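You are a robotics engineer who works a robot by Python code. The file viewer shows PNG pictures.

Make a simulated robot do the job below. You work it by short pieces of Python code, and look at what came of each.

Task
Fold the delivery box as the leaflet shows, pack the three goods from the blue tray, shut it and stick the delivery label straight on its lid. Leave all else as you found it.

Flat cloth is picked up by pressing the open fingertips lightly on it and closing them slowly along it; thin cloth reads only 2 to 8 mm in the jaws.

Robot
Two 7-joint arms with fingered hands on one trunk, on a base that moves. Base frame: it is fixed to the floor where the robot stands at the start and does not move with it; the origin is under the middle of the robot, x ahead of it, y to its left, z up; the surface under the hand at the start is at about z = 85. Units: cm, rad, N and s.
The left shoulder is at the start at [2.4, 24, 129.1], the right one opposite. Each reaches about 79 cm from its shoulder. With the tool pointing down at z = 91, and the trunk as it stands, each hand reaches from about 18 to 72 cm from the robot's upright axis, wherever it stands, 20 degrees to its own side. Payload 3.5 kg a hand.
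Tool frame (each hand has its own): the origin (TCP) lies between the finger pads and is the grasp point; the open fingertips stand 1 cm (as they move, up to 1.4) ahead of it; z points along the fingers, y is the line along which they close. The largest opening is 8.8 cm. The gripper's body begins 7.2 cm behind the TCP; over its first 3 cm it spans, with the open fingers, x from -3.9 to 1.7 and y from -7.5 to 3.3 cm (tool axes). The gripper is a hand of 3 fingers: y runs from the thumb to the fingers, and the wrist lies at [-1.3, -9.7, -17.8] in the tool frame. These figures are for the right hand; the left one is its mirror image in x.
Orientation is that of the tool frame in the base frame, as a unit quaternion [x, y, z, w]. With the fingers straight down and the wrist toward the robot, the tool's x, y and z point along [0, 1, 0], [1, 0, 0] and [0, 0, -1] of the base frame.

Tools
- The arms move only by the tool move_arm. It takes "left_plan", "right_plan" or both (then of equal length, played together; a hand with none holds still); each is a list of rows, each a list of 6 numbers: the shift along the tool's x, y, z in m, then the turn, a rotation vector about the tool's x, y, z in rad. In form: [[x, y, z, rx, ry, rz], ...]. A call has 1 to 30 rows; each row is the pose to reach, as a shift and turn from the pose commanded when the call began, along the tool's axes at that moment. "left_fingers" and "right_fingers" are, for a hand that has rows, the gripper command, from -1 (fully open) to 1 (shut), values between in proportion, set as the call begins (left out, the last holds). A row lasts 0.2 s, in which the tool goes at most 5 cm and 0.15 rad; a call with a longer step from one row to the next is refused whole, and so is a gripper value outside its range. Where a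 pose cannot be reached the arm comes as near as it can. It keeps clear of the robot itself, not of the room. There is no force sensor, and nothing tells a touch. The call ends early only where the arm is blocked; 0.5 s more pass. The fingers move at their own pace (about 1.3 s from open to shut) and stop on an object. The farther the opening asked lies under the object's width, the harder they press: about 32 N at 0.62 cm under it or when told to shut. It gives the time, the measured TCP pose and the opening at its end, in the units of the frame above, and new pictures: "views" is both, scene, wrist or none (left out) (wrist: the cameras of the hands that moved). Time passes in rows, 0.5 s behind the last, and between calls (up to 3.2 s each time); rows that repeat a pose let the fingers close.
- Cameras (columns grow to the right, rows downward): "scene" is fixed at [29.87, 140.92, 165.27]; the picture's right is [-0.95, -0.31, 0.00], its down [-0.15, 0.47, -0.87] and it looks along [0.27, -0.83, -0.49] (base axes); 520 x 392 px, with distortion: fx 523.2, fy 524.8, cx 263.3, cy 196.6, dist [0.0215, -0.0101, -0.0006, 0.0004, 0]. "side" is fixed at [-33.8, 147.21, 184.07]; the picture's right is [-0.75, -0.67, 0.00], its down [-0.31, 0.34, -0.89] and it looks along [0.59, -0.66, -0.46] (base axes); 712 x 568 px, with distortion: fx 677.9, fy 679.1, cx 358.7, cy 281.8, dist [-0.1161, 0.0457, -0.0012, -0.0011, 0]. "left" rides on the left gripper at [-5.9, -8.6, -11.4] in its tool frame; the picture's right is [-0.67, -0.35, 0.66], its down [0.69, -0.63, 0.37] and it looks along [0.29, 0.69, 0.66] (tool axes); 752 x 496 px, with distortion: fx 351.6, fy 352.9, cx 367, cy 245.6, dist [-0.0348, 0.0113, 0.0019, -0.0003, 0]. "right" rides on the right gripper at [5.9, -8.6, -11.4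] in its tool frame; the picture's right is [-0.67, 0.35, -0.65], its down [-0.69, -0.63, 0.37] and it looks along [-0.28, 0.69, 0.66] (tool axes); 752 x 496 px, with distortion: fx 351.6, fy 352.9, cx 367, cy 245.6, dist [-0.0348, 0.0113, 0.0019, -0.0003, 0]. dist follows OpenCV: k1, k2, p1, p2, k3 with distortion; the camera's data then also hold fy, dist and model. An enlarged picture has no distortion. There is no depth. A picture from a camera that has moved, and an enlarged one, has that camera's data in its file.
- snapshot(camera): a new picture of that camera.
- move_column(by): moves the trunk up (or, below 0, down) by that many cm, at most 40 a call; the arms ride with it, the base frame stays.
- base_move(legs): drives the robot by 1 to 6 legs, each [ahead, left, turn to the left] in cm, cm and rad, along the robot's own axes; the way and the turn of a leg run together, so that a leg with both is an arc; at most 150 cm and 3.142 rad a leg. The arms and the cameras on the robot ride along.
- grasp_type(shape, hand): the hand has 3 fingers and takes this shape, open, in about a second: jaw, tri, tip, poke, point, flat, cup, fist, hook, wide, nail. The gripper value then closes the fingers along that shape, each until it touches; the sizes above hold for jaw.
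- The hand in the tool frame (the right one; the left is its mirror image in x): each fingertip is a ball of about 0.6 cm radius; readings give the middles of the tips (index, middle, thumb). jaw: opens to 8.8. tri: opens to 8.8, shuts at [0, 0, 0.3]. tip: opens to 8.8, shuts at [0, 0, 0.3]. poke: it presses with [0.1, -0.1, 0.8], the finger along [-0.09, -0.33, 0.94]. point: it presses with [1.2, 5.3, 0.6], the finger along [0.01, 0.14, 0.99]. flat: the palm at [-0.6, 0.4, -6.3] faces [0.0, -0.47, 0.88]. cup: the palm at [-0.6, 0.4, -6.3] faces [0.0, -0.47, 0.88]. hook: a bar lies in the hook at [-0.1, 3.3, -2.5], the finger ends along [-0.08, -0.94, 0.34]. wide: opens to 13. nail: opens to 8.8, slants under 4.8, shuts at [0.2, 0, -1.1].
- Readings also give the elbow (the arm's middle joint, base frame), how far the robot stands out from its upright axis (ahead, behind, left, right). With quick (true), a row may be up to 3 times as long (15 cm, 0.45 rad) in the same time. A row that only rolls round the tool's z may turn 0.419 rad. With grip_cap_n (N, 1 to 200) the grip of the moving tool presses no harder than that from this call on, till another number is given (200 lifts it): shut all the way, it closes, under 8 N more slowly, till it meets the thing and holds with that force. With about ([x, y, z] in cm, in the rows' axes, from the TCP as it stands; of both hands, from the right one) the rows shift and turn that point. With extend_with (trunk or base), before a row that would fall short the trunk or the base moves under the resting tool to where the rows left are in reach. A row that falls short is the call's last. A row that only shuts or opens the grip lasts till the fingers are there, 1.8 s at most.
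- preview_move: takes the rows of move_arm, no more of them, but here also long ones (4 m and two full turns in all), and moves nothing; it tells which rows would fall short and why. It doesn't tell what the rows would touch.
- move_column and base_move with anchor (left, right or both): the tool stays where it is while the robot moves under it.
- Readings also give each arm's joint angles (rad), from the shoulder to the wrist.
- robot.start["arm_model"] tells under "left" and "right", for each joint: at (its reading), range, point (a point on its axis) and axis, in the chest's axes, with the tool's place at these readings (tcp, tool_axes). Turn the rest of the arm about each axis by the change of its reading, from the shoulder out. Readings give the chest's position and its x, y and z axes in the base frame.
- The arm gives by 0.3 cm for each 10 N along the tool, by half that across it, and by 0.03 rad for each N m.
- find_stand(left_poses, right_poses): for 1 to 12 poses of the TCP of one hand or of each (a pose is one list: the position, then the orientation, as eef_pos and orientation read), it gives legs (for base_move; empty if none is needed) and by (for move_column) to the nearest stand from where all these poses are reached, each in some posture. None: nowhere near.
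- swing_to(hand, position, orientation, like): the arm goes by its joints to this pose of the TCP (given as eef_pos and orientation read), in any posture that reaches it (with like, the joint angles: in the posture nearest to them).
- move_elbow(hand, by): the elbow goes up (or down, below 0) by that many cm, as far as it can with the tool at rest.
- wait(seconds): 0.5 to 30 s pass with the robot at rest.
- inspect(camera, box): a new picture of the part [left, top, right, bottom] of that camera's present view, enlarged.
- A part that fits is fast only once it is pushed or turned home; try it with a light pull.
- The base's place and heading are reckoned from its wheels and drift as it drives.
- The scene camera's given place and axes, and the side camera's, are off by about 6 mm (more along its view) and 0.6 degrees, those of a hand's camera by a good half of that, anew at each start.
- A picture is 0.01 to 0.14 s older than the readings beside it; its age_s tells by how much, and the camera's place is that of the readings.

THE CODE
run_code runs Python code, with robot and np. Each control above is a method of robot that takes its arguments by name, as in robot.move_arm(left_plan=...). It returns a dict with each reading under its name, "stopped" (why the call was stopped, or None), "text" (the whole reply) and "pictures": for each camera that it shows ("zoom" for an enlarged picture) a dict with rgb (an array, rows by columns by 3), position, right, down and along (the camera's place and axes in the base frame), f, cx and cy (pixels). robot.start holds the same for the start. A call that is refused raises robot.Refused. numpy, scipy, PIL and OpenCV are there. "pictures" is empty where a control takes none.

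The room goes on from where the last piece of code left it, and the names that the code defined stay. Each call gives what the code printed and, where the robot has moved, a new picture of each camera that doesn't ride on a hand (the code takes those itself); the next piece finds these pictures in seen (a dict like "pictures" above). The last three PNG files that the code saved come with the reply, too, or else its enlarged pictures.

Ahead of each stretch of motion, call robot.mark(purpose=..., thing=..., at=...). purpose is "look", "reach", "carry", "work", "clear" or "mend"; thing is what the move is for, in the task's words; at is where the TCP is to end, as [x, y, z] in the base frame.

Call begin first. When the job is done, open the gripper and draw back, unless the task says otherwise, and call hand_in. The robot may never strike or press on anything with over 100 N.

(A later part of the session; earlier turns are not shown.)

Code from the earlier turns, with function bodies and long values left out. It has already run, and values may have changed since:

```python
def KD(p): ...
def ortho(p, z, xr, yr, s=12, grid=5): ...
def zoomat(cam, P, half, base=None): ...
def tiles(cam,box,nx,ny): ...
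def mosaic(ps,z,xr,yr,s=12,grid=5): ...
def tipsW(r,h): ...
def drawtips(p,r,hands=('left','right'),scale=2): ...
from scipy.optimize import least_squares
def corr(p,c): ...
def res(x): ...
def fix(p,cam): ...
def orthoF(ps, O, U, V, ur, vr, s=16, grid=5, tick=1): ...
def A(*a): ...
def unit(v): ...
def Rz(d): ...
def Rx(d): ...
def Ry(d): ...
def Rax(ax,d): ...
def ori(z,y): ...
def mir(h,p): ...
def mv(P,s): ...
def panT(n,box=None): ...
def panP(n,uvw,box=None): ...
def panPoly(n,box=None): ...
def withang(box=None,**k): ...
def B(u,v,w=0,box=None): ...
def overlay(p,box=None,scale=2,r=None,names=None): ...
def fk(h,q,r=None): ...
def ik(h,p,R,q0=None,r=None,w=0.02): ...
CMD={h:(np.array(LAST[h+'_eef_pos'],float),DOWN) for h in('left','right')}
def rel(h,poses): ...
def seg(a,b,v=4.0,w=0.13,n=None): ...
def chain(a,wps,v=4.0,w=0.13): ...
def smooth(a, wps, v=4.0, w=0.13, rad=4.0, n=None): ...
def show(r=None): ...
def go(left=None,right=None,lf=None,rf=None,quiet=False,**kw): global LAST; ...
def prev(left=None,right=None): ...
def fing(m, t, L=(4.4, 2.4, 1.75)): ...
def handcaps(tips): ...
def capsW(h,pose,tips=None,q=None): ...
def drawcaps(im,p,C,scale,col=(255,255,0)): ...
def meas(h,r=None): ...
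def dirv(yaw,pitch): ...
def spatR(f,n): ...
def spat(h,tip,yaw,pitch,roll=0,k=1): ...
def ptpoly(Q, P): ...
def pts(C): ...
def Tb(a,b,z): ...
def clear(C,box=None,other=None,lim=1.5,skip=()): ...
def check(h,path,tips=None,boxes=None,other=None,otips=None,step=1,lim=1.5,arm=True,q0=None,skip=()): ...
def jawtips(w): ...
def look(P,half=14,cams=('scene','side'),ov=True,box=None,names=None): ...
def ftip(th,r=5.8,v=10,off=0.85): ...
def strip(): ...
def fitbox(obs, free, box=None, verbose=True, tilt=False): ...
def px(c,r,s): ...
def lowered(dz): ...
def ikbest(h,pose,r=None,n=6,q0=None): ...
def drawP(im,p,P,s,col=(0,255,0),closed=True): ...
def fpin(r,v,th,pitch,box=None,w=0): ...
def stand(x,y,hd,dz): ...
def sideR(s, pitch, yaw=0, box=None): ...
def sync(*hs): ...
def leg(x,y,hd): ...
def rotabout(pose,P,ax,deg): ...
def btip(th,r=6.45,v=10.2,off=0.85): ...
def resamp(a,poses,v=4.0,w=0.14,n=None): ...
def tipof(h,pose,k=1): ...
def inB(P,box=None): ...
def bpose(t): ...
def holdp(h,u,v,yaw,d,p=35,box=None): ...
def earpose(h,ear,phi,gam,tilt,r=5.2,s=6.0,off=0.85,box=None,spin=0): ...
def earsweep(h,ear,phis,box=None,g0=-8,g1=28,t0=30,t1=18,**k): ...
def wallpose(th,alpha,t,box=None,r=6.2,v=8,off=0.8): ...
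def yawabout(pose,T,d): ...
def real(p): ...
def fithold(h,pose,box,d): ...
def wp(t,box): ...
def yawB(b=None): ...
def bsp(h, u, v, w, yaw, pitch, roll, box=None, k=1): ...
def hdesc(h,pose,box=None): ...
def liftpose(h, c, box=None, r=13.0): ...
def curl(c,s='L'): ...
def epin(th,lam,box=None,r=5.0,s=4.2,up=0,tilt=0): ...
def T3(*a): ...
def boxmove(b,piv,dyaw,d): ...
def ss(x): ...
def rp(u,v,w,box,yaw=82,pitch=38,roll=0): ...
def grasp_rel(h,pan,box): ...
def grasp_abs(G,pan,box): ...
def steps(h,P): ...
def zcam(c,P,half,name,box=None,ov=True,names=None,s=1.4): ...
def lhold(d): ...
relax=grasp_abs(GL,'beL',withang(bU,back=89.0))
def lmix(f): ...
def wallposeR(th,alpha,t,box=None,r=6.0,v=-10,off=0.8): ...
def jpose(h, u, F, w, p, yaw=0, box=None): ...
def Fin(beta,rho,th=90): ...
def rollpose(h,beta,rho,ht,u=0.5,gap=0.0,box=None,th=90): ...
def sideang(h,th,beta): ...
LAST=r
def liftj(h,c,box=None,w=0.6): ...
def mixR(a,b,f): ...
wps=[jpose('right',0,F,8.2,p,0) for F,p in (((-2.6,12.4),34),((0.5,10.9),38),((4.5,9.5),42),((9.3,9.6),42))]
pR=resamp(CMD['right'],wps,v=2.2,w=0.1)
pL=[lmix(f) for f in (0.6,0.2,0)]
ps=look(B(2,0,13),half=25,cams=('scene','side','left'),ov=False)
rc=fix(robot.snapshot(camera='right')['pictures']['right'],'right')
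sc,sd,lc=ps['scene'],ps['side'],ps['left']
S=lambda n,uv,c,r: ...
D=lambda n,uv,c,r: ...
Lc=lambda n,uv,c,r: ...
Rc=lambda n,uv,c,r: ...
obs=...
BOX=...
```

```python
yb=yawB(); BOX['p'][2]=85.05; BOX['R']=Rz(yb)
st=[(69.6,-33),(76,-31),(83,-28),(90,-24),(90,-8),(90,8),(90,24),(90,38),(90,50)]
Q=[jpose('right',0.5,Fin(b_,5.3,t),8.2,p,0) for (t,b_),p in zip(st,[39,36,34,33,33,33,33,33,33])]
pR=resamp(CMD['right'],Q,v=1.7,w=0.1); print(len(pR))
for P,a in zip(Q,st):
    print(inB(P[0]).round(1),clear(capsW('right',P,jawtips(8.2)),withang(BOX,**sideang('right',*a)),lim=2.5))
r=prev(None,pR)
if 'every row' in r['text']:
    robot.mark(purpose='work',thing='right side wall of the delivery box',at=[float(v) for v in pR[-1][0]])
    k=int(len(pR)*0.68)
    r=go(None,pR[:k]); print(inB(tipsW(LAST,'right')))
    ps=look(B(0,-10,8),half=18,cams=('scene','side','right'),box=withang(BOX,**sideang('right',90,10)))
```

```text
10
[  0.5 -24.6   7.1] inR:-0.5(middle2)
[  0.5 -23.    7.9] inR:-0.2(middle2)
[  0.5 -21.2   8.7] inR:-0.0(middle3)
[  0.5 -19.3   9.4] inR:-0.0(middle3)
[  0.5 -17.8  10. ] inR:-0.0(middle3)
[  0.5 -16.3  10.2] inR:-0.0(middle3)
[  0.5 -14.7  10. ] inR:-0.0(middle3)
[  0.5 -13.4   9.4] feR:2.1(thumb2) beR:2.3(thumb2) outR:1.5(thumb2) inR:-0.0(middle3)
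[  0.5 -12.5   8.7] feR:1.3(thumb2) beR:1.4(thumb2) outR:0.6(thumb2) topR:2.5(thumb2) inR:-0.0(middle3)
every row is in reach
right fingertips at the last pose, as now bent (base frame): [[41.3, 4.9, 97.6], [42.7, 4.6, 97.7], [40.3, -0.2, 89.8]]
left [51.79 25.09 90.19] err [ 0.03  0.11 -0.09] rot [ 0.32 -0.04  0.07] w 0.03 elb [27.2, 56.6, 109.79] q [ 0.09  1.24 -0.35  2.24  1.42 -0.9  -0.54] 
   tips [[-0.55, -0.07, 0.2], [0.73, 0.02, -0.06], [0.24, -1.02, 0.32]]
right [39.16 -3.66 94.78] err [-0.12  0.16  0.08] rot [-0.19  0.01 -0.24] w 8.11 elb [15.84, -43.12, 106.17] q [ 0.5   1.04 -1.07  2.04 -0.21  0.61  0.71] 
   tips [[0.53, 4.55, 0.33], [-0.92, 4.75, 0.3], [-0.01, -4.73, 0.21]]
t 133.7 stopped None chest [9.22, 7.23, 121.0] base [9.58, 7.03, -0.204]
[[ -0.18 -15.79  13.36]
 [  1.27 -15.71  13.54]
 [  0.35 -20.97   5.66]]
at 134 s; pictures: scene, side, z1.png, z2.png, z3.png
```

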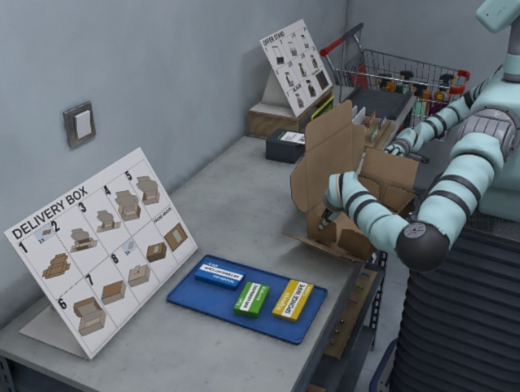

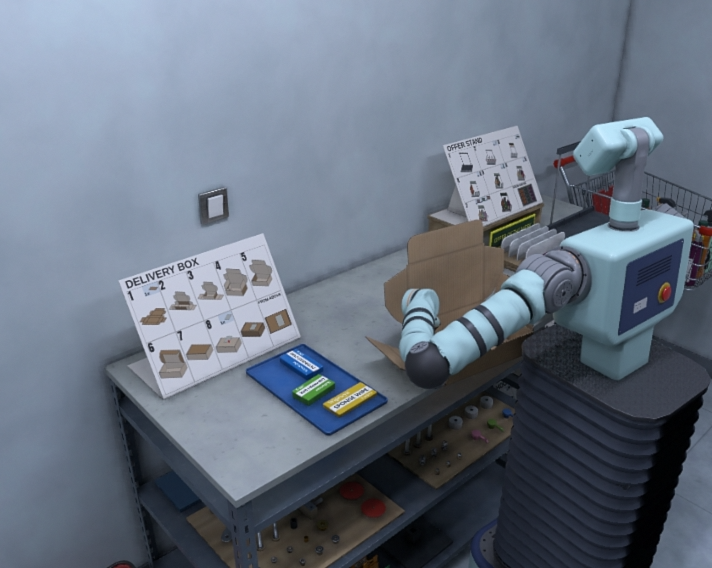

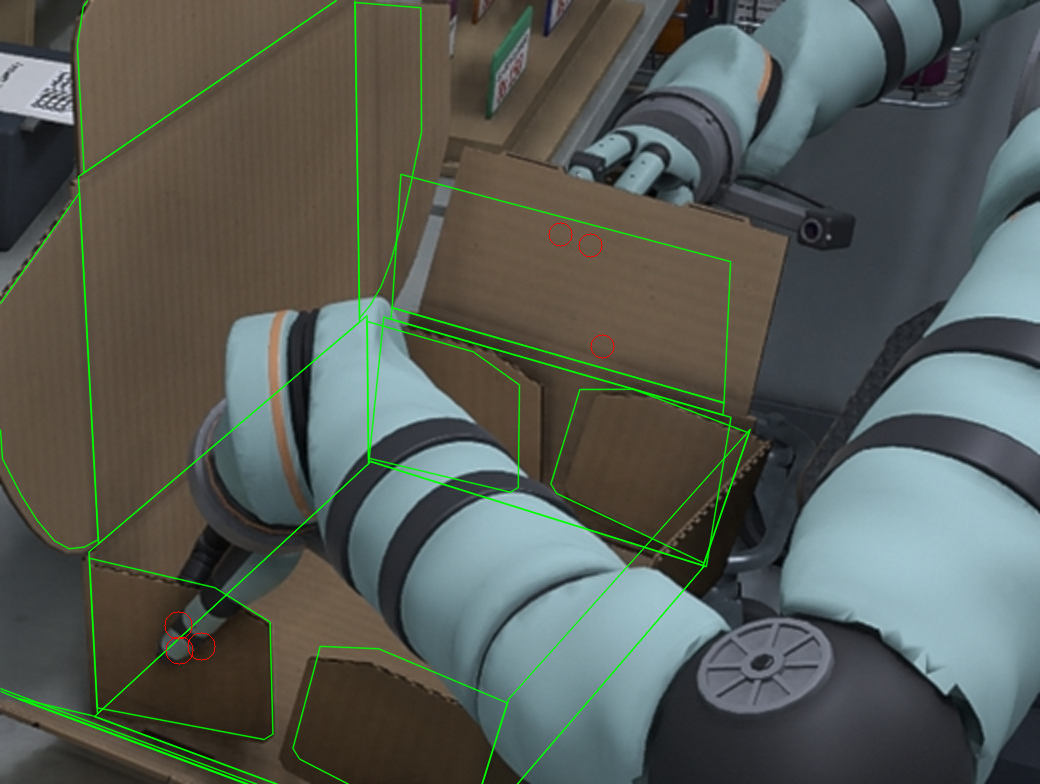

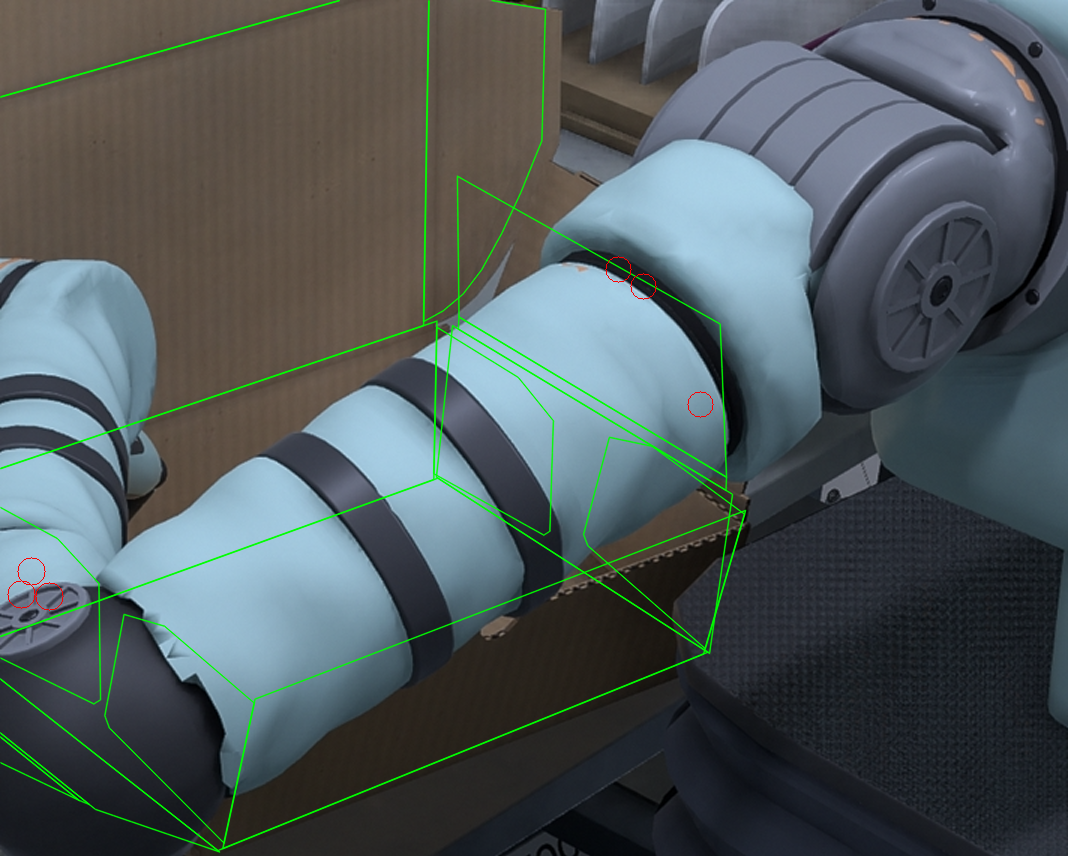

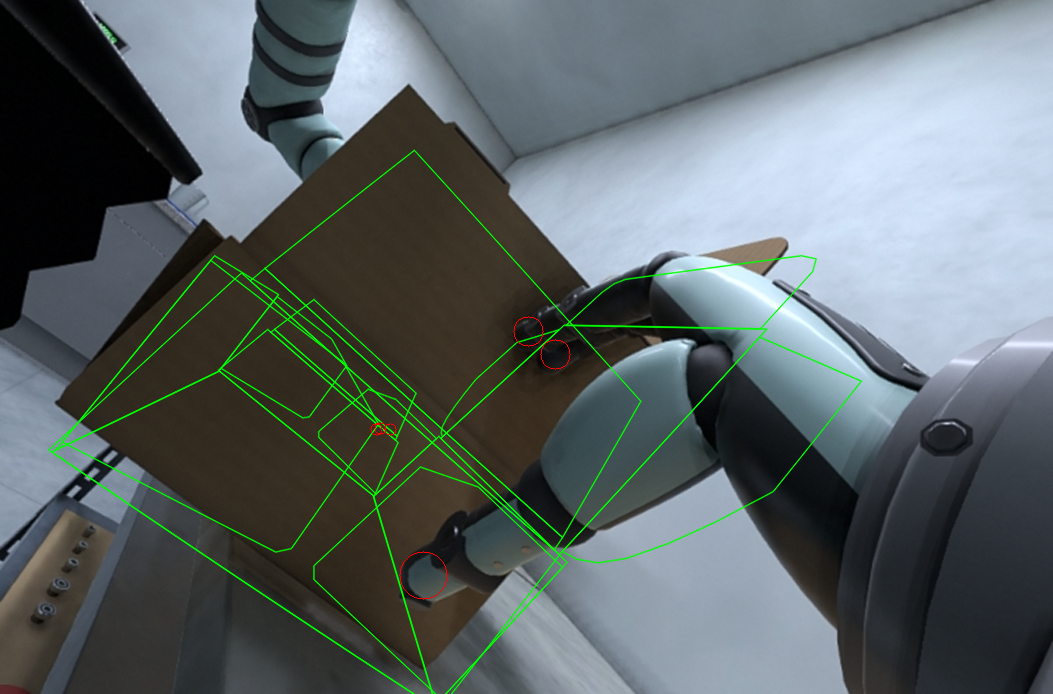

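```python
sc,sd,rc=ps['scene'],ps['side'],ps['right']
obs=[S('inR',(7.93,-29.8),464,146),S('inR',(-7.93,-29.8),789,237),S('outR',(-8.65,-21.45),757,418),S('front',(-16.4,-13.25),771,442),S('beR',(14.6,-21.3),540,385),S('feR',(-14.6,-21.3),600,393),S('flR',(30,-19.4),449,6),S('lid',(33.2,12.45),72,183),S('back',(16.5,13.25),83,556),S('beL',(14.6,21.3),269,622),S('feL',(-14.6,21.3),313,657),
D('flR',(30,-19.4),562,13),D('front',(-16.4,-13.25),749,513),D('outR',(-8.65,-21.45),748,497),Rc('inR',(-7.93,-29.8),408,85),Rc('outR',(-8.65,-21.45),231,236),Rc('floor',(-8.6,-13.5),55,403),Rc('floor',(8.6,-13.5),425,670),Rc('front',(-16.4,-13.25),205,220)]
BOX=fitbox(obs,['x','y','z','yaw','roll','back','front','outR','inR','feR','beR','beL'],withang(BOX,outR=90,topR=-12,inR=-12))
print(inB(tipsW(LAST,'right')),inB(tipsW(LAST,'left')))
ps=look(B(0,-10,8),half=18,cams=('scene','left','right'))
```

```text
p [43.5  15.3  85.44] ypr [-18.55   0.    -1.28] {'front': np.float64(80.7), 'back': np.float64(84.4), 'beL': np.float64(102.7), 'lid': np.float64(-0.2), 'beR': np.float64(91.3), 'tuck': 0, 'feL': np.float64(90.6), 'feR': np.float64(89.1), 'outL': np.float64(34.6), 'topL': 2, 'inL': 2, 'outR': np.float64(83.9), 'topR': -12, 'inR': np.float64(2.2)} 
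res [-0.01 -0.08 -0.11 -0.09 -0.05 -0.01 -0.04 -0.16  0.07  0.08 -0.02 -0.02 -0.02 -0.07  0.06 -0.01  0.04  0.02  0.02  0.01 -0.05 -0.09 -0.08 -0.13 -0.14  0.35
 -0.07  0.05  0.05 -0.09 -0.11 -0.07 -0.11 -0.07 -0.05  0.08  0.    0.  ]
[[  1.27 -16.9   12.59]
 [  2.71 -16.76  12.78]
 [  2.04 -21.88   4.78]] [[ 4.32 11.75  4.61]
 [ 5.36 11.98  5.38]
 [ 4.74 12.89  4.86]]
at 134 s; pictures: z1.png, z2.png, z3.png
```

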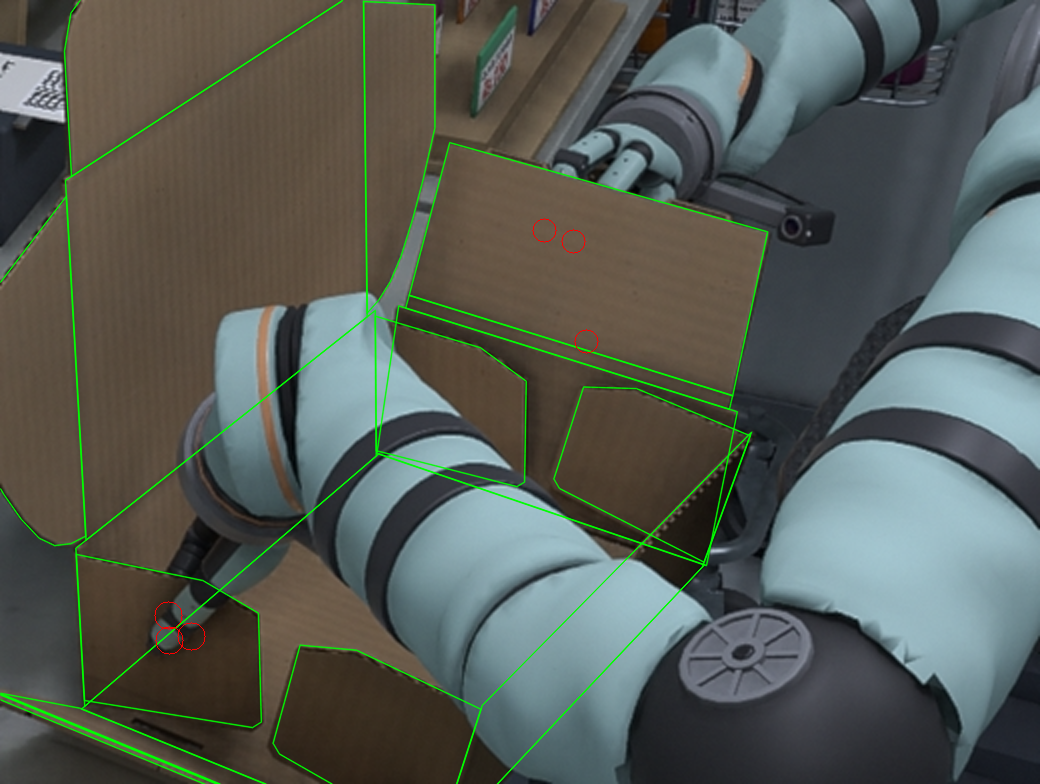

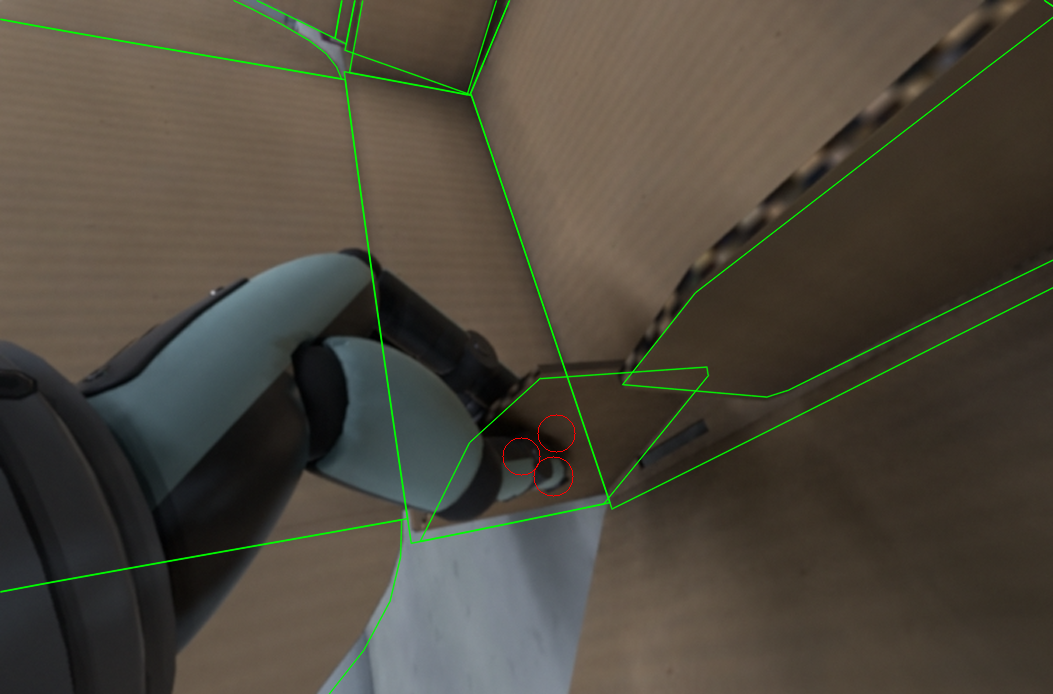

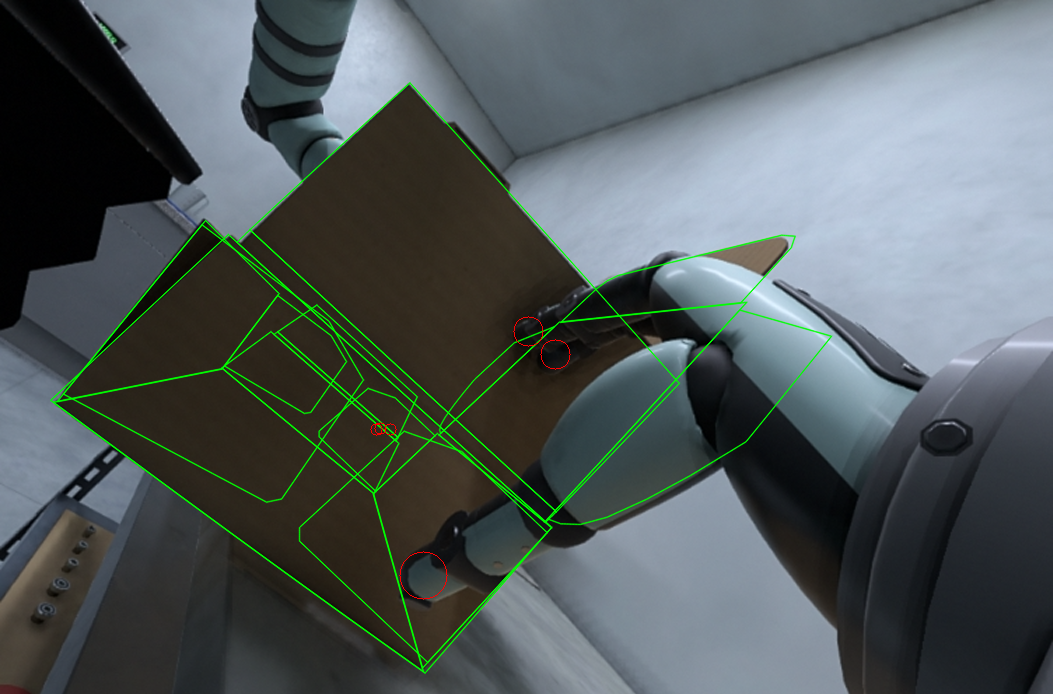

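```python
Bt=withang(BOX); Bf=withang(BOX); Bf['p']=A(43.5,15.2,85.05); Bf['R']=Rz(-18.55)
st=[(88,-4),(90,6),(90,18),(90,30),(90,42),(90,54),(90,66)]
Q=[];bs=[]
for i,(t,b_) in enumerate(st):
    f=(i+1)/len(st); b=withang(boxmove(Bf,(8.55,13.25,0),3.0*min(1,f*1.4),Bf['R'].apply([0,0.5*min(1,2*f),0])),**sideang('right',t,b_)); bs.append(b)
    Q.append(jpose('right',2.0,Fin(b_,4.4,t)+A(0,0.35*(i==0)),8.2,np.interp(b_,[0,40,66],[33,35,44]),0,b))
for P,b in zip(Q,bs):
    print(inB(P[0],b).round(1),clear(capsW('right',P,jawtips(8.2)),b,lim=2.5))
print(steps('right',Q))
lh=(relax[0]+A(0,0,-0.25),relax[1])
r=prev([lh],Q)
if 'every row' in r['text']:
    r=go([lh],Q); BOX=bs[-1]; print(inB(tipsW(LAST,'right')))
    ps=look(B(0,-6,8),half=18,cams=('scene','left','right'))
```

```text
[  2.  -17.9   9.5] inR:-0.1(middle3)
[  2.  -16.6   9.3] inR:-0.0(middle3)
[  2.  -15.6   9.3] inR:-0.0(middle3)
[  2.  -14.7   9.1] inR:-0.0(middle3)
[  2.  -13.9   8.7] outR:2.2(thumb2) inR:-0.0(middle3)
[  2.  -13.3   8.3] beR:2.3(thumb2) outR:1.9(thumb2) inR:-0.0(middle3)
[  2.  -12.9   7.8] beR:2.2(thumb2) outR:1.8(thumb2) inR:-0.0(middle3)
(np.float64(1.6253362186291953), np.float64(0.07249829200591848))
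every row is in reach
left fingertips at the last pose, as now bent (base frame): [[51.4, 25.1, 89.6], [52.5, 25.0, 90.4], [52.1, 26.1, 89.8]]
right fingertips at the last pose, as now bent (base frame): [[43.1, 5.4, 96.0], [44.5, 5.1, 96.1], [41.8, -1.1, 89.4]]
left [51.69 25.05 90.09] err [-0.07  0.07  0.06] rot [ 0.33 -0.26  0.07] w 0.03 elb [27.04, 56.46, 109.79] q [ 0.09  1.24 -0.36  2.24  1.41 -0.9  -0.54] 
   tips [[-0.55, -0.07, 0.2], [0.85, 0.1, -0.04], [0.24, -1.02, 0.32]]
right [42.69  1.86 93.09] err [ 0.04 -0.18  0.24] rot [-0.14 -0.16 -0.51] w 8.13 elb [23.52, -40.35, 107.29] q [ 0.79  0.92 -1.29  2.   -0.18  0.28  0.94] 
   tips [[0.53, 4.55, 0.33], [-0.95, 4.8, 0.32], [-0.01, -4.73, 0.21]]
t 135.5 stopped None chest [9.2, 7.21, 121.0] base [9.58, 7.03, -0.204]
[[  1.58  -9.69  11.08]
 [  3.06  -9.54  11.27]
 [  2.08 -16.24   4.5 ]]
at 135 s; pictures: scene, side, z1.png, z2.png, z3.png
```

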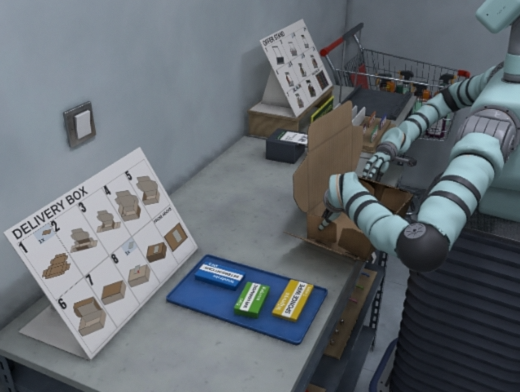

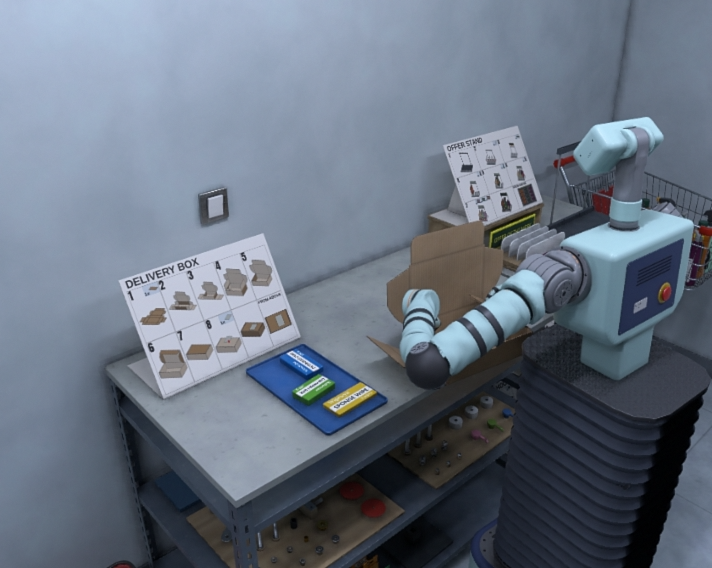

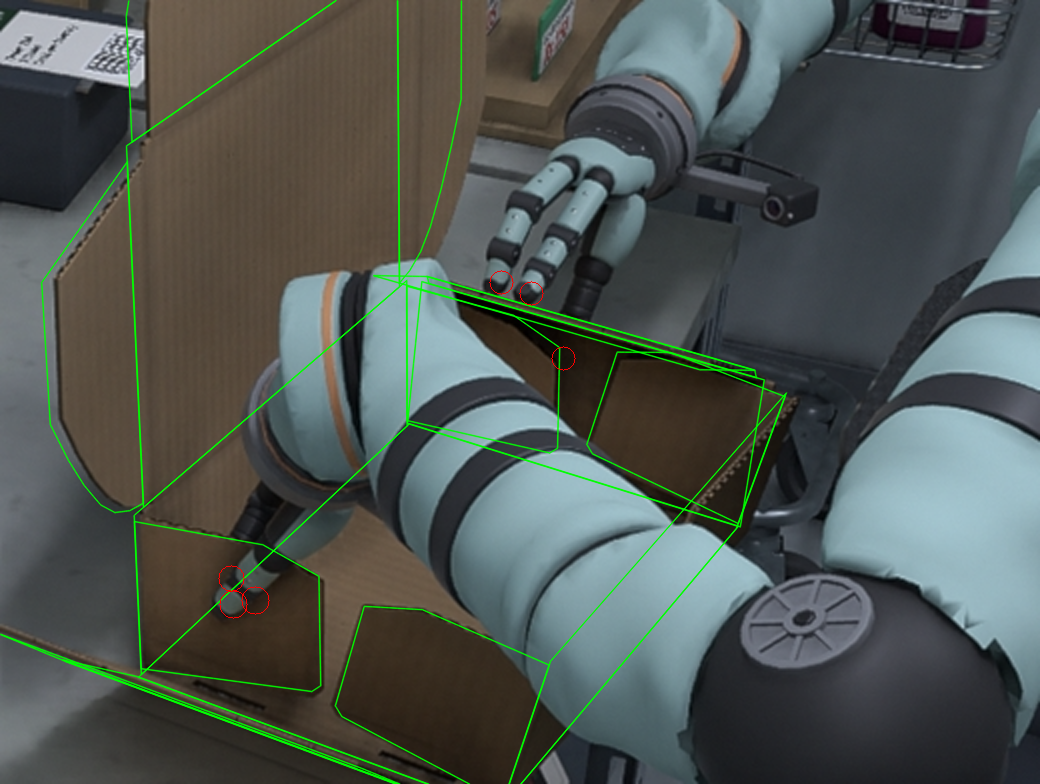

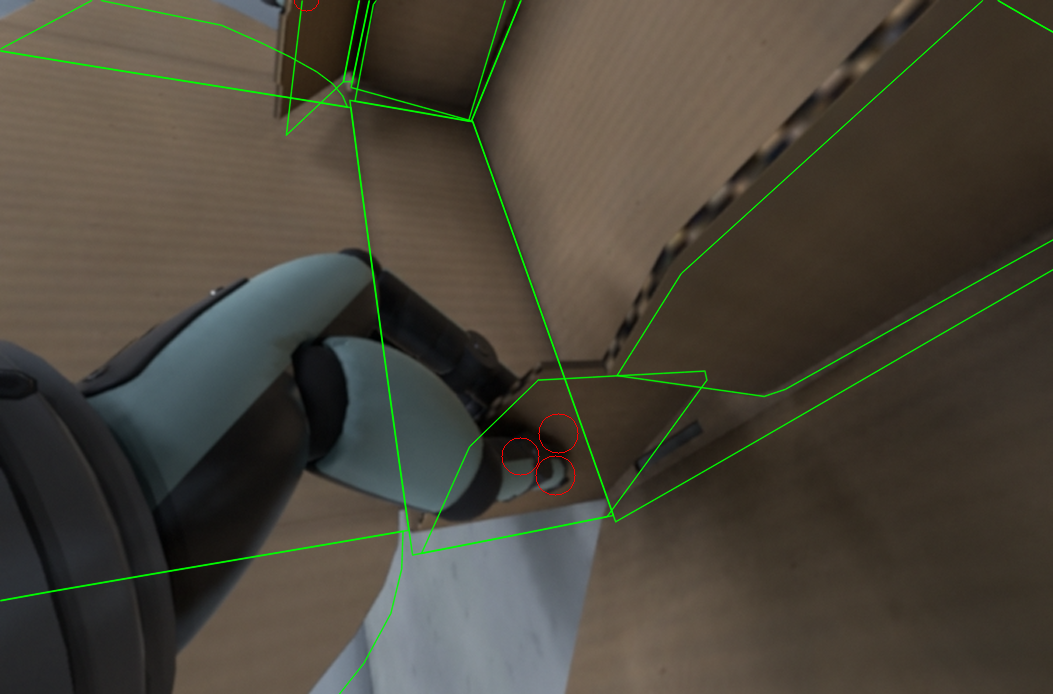

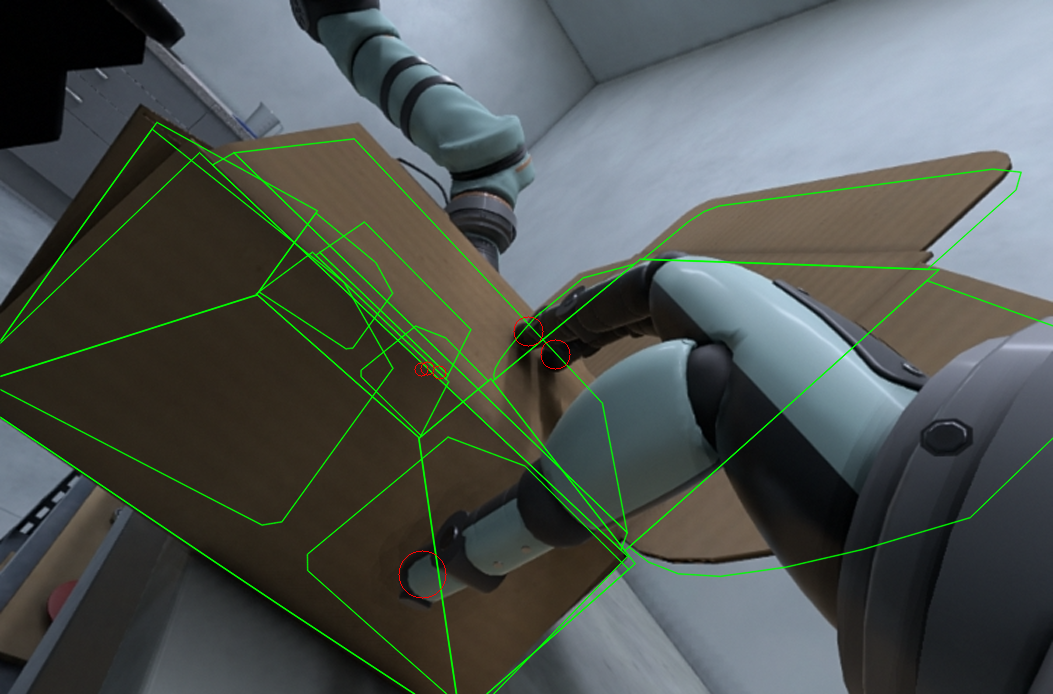

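```python
sc,lc,rc=ps['scene'],ps['left'],ps['right']
obs=[S('front',(-16.4,-13.25),796,399),S('beR',(14.6,-21.3),562,349),S('feR',(-14.6,-21.3),622,359),S('flL',(30,19.4),56,279),S('lid',(33.2,12.45),142,146),S('back',(16.5,13.25),139,515),S('beL',(14.6,21.3),322,574),S('feL',(-14.6,21.3),362,606),S('floor',(4.54,12.9),229,695),
Lc('inR',(7.93,-29.8),279,116),Lc('floor',(8.45,-13.15,0.1),474,120),Lc('floor',(8.55,13.4),606,500),Lc('floor',(4.54,12.9),669,446),Rc('inR',(-7.93,-29.8),359,124),Rc('outR',(-8.65,-21.45),185,148),Rc('front',(-16.4,-13.25),140,105),Rc('outR',(8.65,-21.45),629,556),Rc('lid',(33.2,-12.45),928,257)]
BOX=fitbox(obs,['x','y','yaw','back','front','outR','inR','feR','beR','beL'],withang(BOX,topR=31,inR=31))
print(inB(tipsW(LAST,'right')),inB(tipsW(LAST,'left')))
pl=zcam('left',B(7,-11,9),8,'z1.png',ov=False)
ps2=look(B(0,-12,8),half=11,cams=('side','scene'),ov=False); pl=zcam('left',B(7,-11,9),8,'z3.png',ov=False)
```

```text
p [44.02 14.85 85.05] ypr [-16.17   0.     0.  ] {'front': np.float64(79.9), 'back': np.float64(85.6), 'beL': np.float64(104.0), 'lid': np.float64(-0.2), 'beR': np.float64(93.8), 'tuck': 0, 'feL': np.float64(90.6), 'feR': np.float64(94.8), 'outL': np.float64(34.6), 'topL': 2, 'inL': 2, 'outR': np.float64(88.8), 'topR': 31, 'inR': np.float64(32.8)} 
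res [-0.07 -0.22  0.16  0.2  -0.11 -0.09 -0.09  0.05 -0.02 -0.06  0.06 -0.11  0.12  0.06  0.25 -0.16 -0.05  0.07 -0.13  0.2  -0.12 -0.37  0.19  0.43  0.09  0.42
 -0.06 -0.02 -0.   -0.16  0.01  0.09  0.01  0.14  0.47 -0.12]
[[  1.79  -9.45  11.08]
 [  3.27  -9.28  11.27]
 [  2.37 -15.99   4.5 ]] [[ 4.1  11.88  4.63]
 [ 5.28 12.04  5.43]
 [ 4.57 13.01  4.86]]
at 135 s; pictures: z1.png, z2.png, z3.png
```

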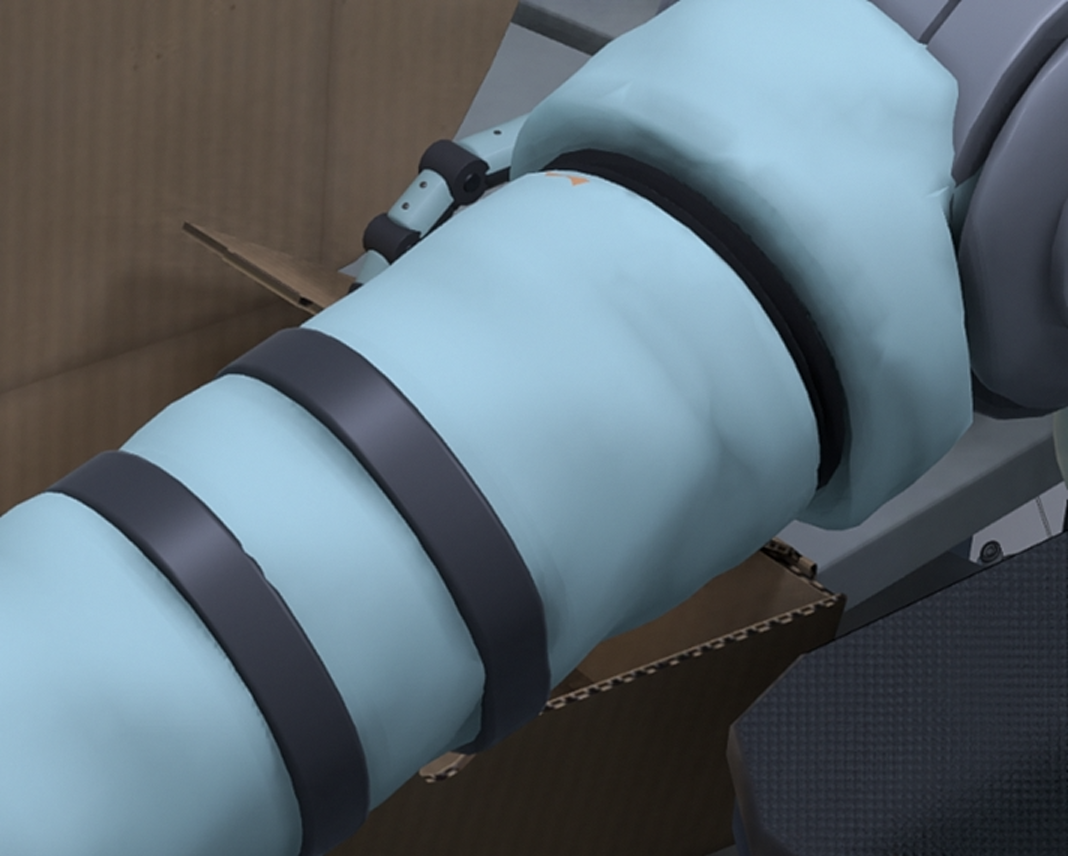

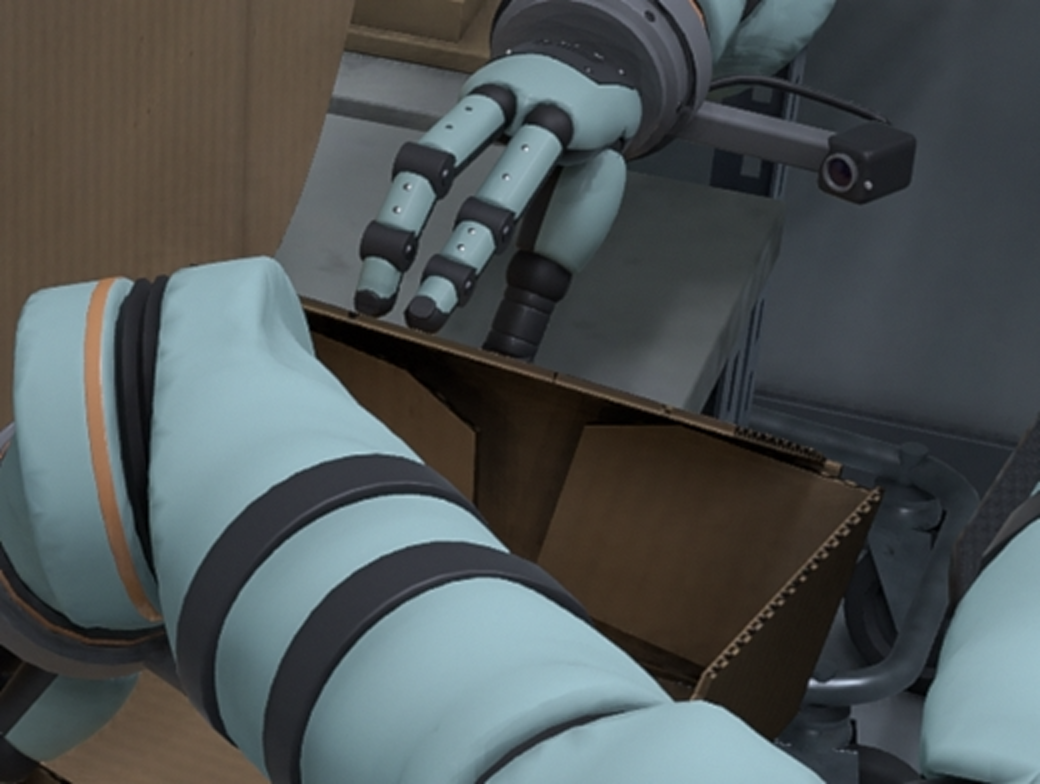

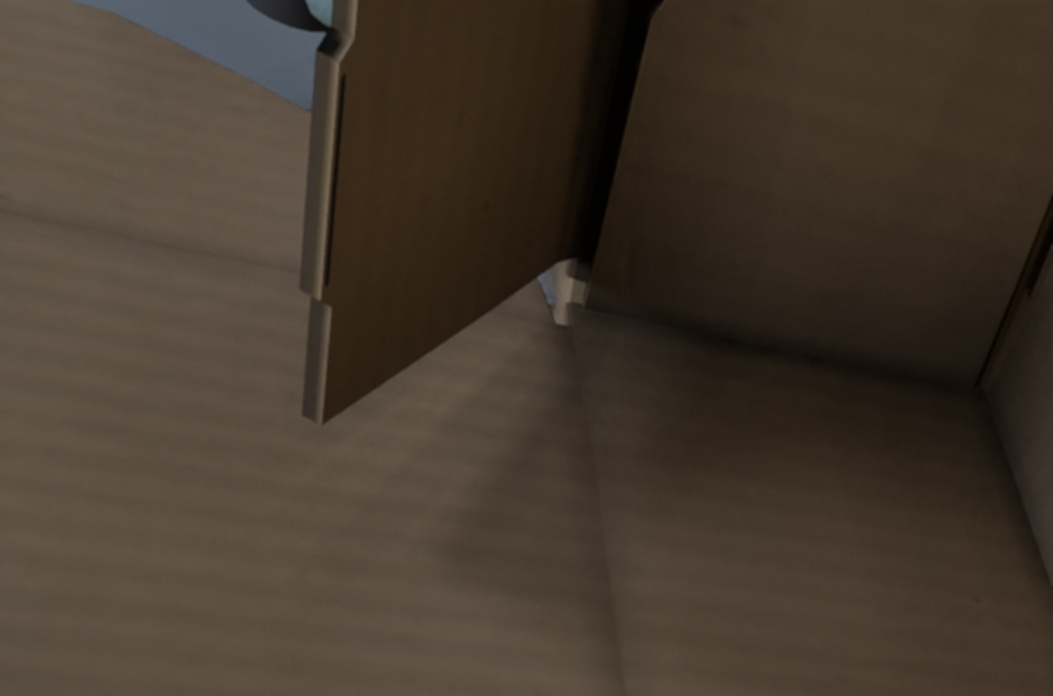

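```python
def tpose(h,u,T,w,p,box=None):
    y=A(-np.sin(np.radians(p)),np.cos(np.radians(p))); F=np.array(T)+(w+1.22)*y
    return jpose(h,u,F,w,p,0,box),F
def solveF(F):
    s=least_squares(lambda x:Fin(x[0],x[1])-F,[100,5]); return s.x.round(1)
Q=[]
for T,w,p in (((1.7,4.4),7.3,50),((1.0,4.3),6.0,57),((0.85,4.2),5.1,64),((0.85,4.1),5.1,70),((0.85,4.0),5.1,75)):
    P,F=tpose('right',2.2,T,w,p); Q.append(P); a=solveF(F); print(a,clear(capsW('right',P,jawtips(w)),withang(BOX,**sideang('right',90,a[0])),lim=1.5))
print(steps('right',Q)); r=prev(None,Q)
if 'every row' in r['text']:
    r=go(None,Q,rf=1-2*5.1/8.8); BOX=withang(BOX,**sideang('right',90,a[0])); print(inB(tipsW(LAST,'right')))
    ps=look(B(0,-10,6),half=13,cams=('scene','left','right'))
```

```text
[80.9  4.6] outR:1.0(thumb2) inR:0.0(middle3)
[100.8   4.5] beR:1.0(thumb2) outR:0.3(thumb2) inR:0.0(index3)
[116.4   4.4] beR:0.8(thumb2) outR:0.1(thumb2) topR:1.3(thumb1) inR:0.0(index3)
[122.3   4.9] beR:0.8(thumb2) outR:0.1(thumb2) topR:0.9(thumb1) inR:0.0(index3)
[126.9   5.3] beR:0.8(thumb2) outR:0.1(thumb2) topR:0.6(thumb1) inR:0.0(index3)
(np.float64(0.9838239478647406), np.float64(0.1221730476396031))
every row is in reach
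right fingertips at the last pose, as now bent (base frame): [[43.8, 7.8, 91.2], [45.3, 7.5, 91.2], [41.7, -1.1, 88.9]]
left [51.75 25.18 90.07] err [-0.01  0.2   0.04] rot [ 0.21 -0.26  0.05] w 0.03 elb [27.08, 56.58, 109.75] q [ 0.09  1.24 -0.36  2.24  1.41 -0.9  -0.54] 
   tips [[-0.54, -0.22, 0.21], [0.79, -0.01, 0.0], [0.24, -1.02, 0.32]]
right [43.14  3.15 90.45] err [ 0.18 -0.16  0.24] rot [-0.15 -0.11 -0.43] w 4.84 elb [35.72, -33.51, 122.24] q [ 1.54  0.76 -1.92  2.07  0.2  -0.23  1.3 ] 
   tips [[0.52, 3.17, 0.28], [-0.96, 3.3, 0.25], [-0.08, -2.75, 0.22]]
t 137.0 stopped None chest [9.23, 7.24, 120.93] base [9.58, 7.03, -0.204]
[[  1.92  -8.35   5.94]
 [  3.4   -8.24   6.01]
 [  2.48 -14.09   4.48]]
at 137 s; pictures: scene, side, z1.png, z2.png, z3.png
```

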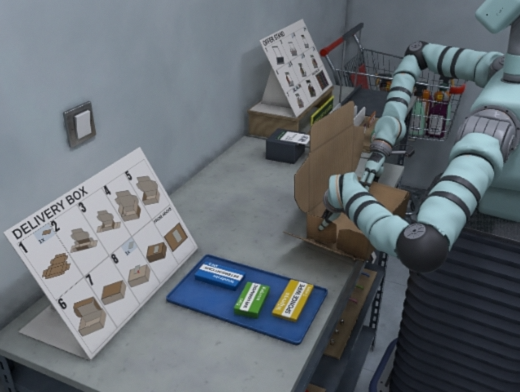

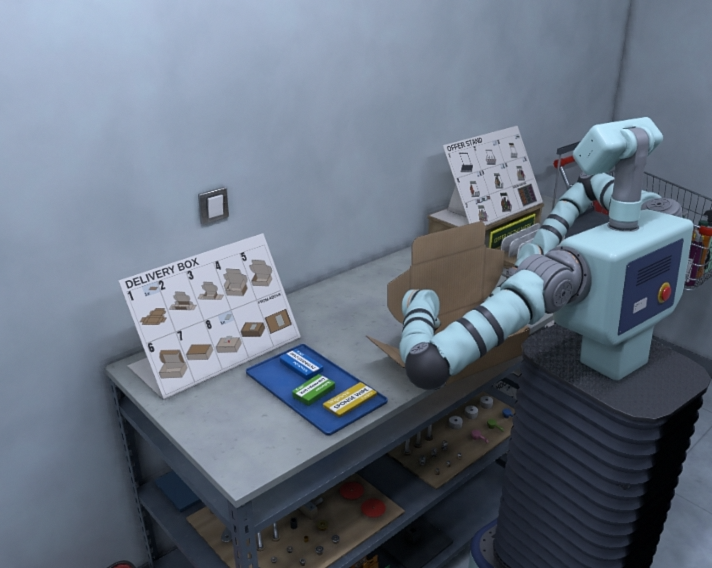

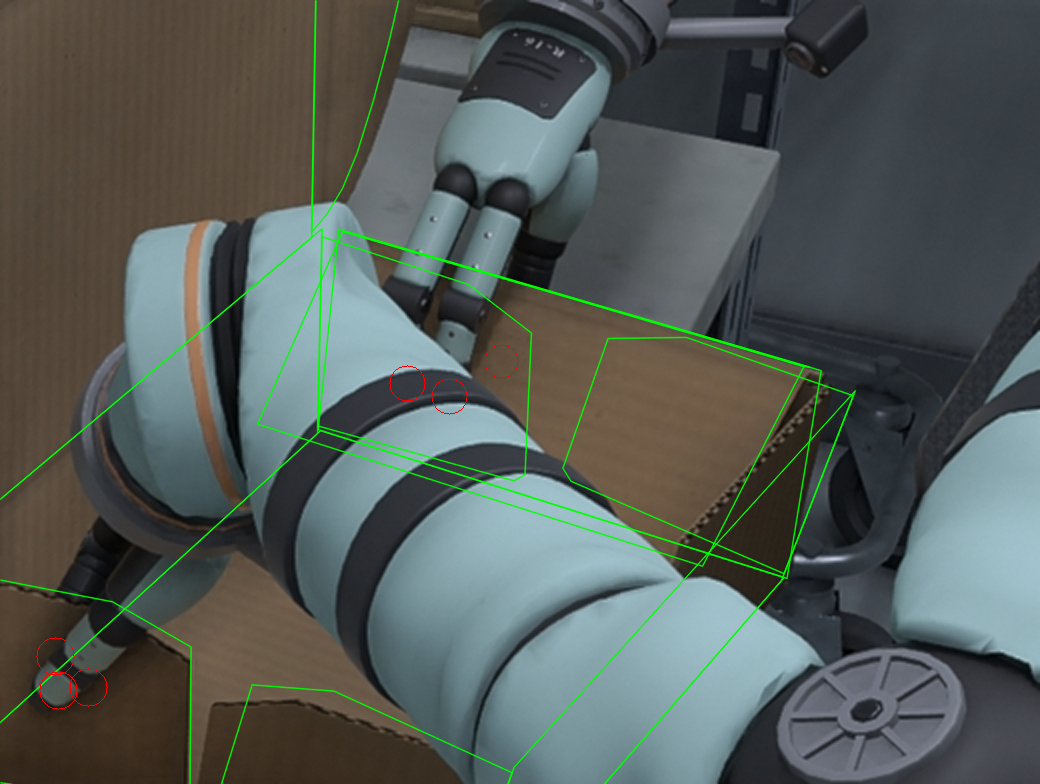

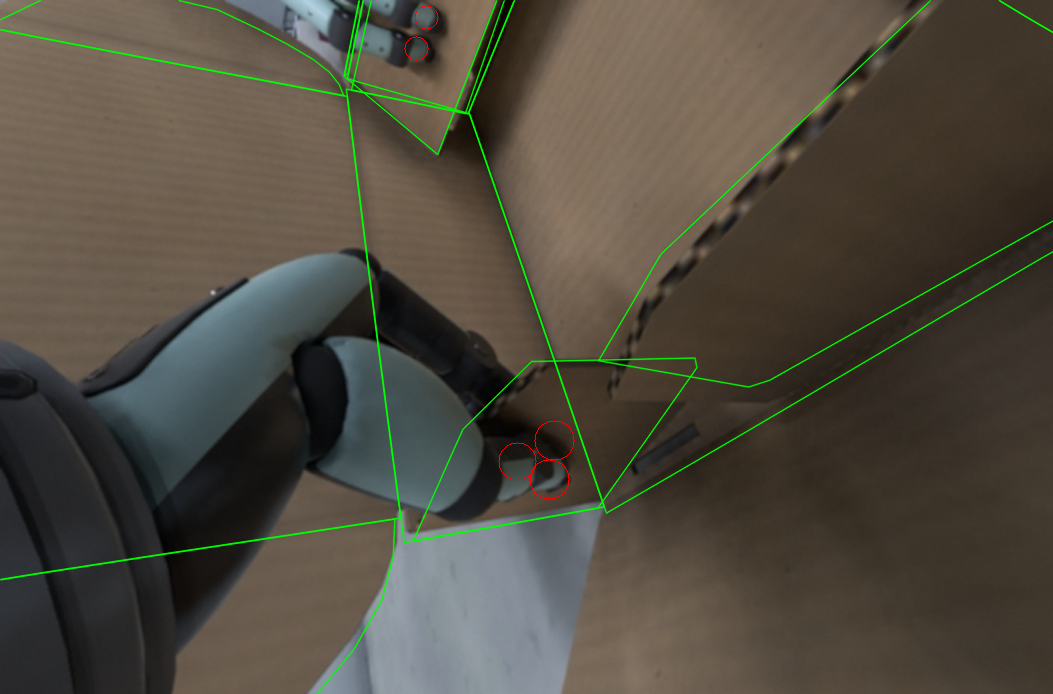

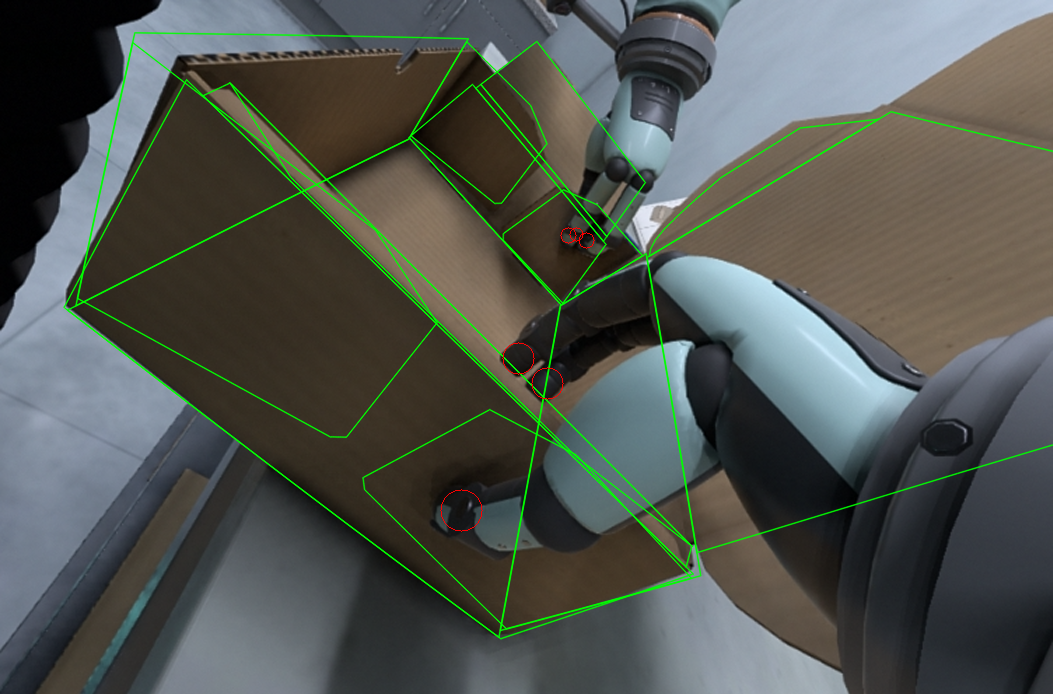

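```python
Q=[]
for T,w,p in (((0.7,3.9),4.0,80),((0.7,3.7),2.8,84),((0.7,3.5),1.6,87),((0.7,3.35),0.8,88),((0.7,3.3),0.8,88)):
    P,F=tpose('right',2.2,T,w,p); Q.append(P); a=solveF(F); print(a,clear(capsW('right',P,jawtips(w)),withang(BOX,**sideang('right',90,a[0])),lim=1.5))
print(steps('right',Q)); r=prev(None,Q)
if 'every row' in r['text']:
    r=go(None,Q,rf=1,grip_cap_n=14); BOX=withang(BOX,front=87,**sideang('right',90,180)); print(inB(tipsW(LAST,'right')))
    ps=look(B(0,-10,6),half=13,cams=('scene','right')); pl=zcam('left',B(4,-12,3),9,'z3.png',ov=False)
```

```text
[139.4   5.1] beR:0.6(thumb2) outR:-0.0(thumb2) topR:0.3(thumb1) inR:-0.0(index3)
[154.8   4.7] beR:0.6(thumb2) outR:-0.0(thumb2) topR:0.3(thumb1) inR:0.0(index3)
[170.4   4.5] beR:0.6(thumb2) outR:-0.1(thumb2) topR:0.4(thumb1) inR:0.0(index3)
[180.6   4.5] beR:-0.1(index3) outR:-0.1(thumb2) topR:0.6(thumb1) inR:-0.0(index3)
[180.6   4.6] beR:-0.1(index3) outR:-0.1(thumb2) topR:0.6(thumb1) inR:-0.0(index3)
(np.float64(0.702315770482512), np.float64(0.08726646259971649))
every row is in reach
right fingertips at the last pose, as now bent (base frame): [[42.9, 4.6, 88.6], [44.3, 4.3, 88.6], [41.7, -1.1, 88.4]]
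left [51.74 25.15 90.06] err [-0.02  0.17  0.03] rot [ 0.24 -0.04 -0.06] w 0.03 elb [27.08, 56.58, 109.75] q [ 0.09  1.23 -0.36  2.24  1.41 -0.9  -0.54] 
   tips [[-0.54, -0.22, 0.21], [0.84, 0.13, 0.06], [0.24, -1.02, 0.32]]
right [42.47  1.66 88.69] err [ 0.01  0.09 -0.05] rot [-0.04 -0.05 -0.4 ] w 2.94 elb [38.13, -28.22, 126.82] q [ 1.78  0.62 -2.12  2.05  0.39 -0.26  1.35] 
   tips [[0.5, 2.17, 0.33], [-0.91, 2.26, 0.19], [0.0, -1.25, 0.14]]
t 138.8 stopped None chest [9.34, 7.22, 120.93] base [9.58, 7.03, -0.204]
[[  1.7  -10.92   3.38]
 [  3.11 -10.84   3.53]
 [  2.18 -14.35   3.46]]
at 139 s; pictures: scene, side, z1.png, z2.png, z3.png
```

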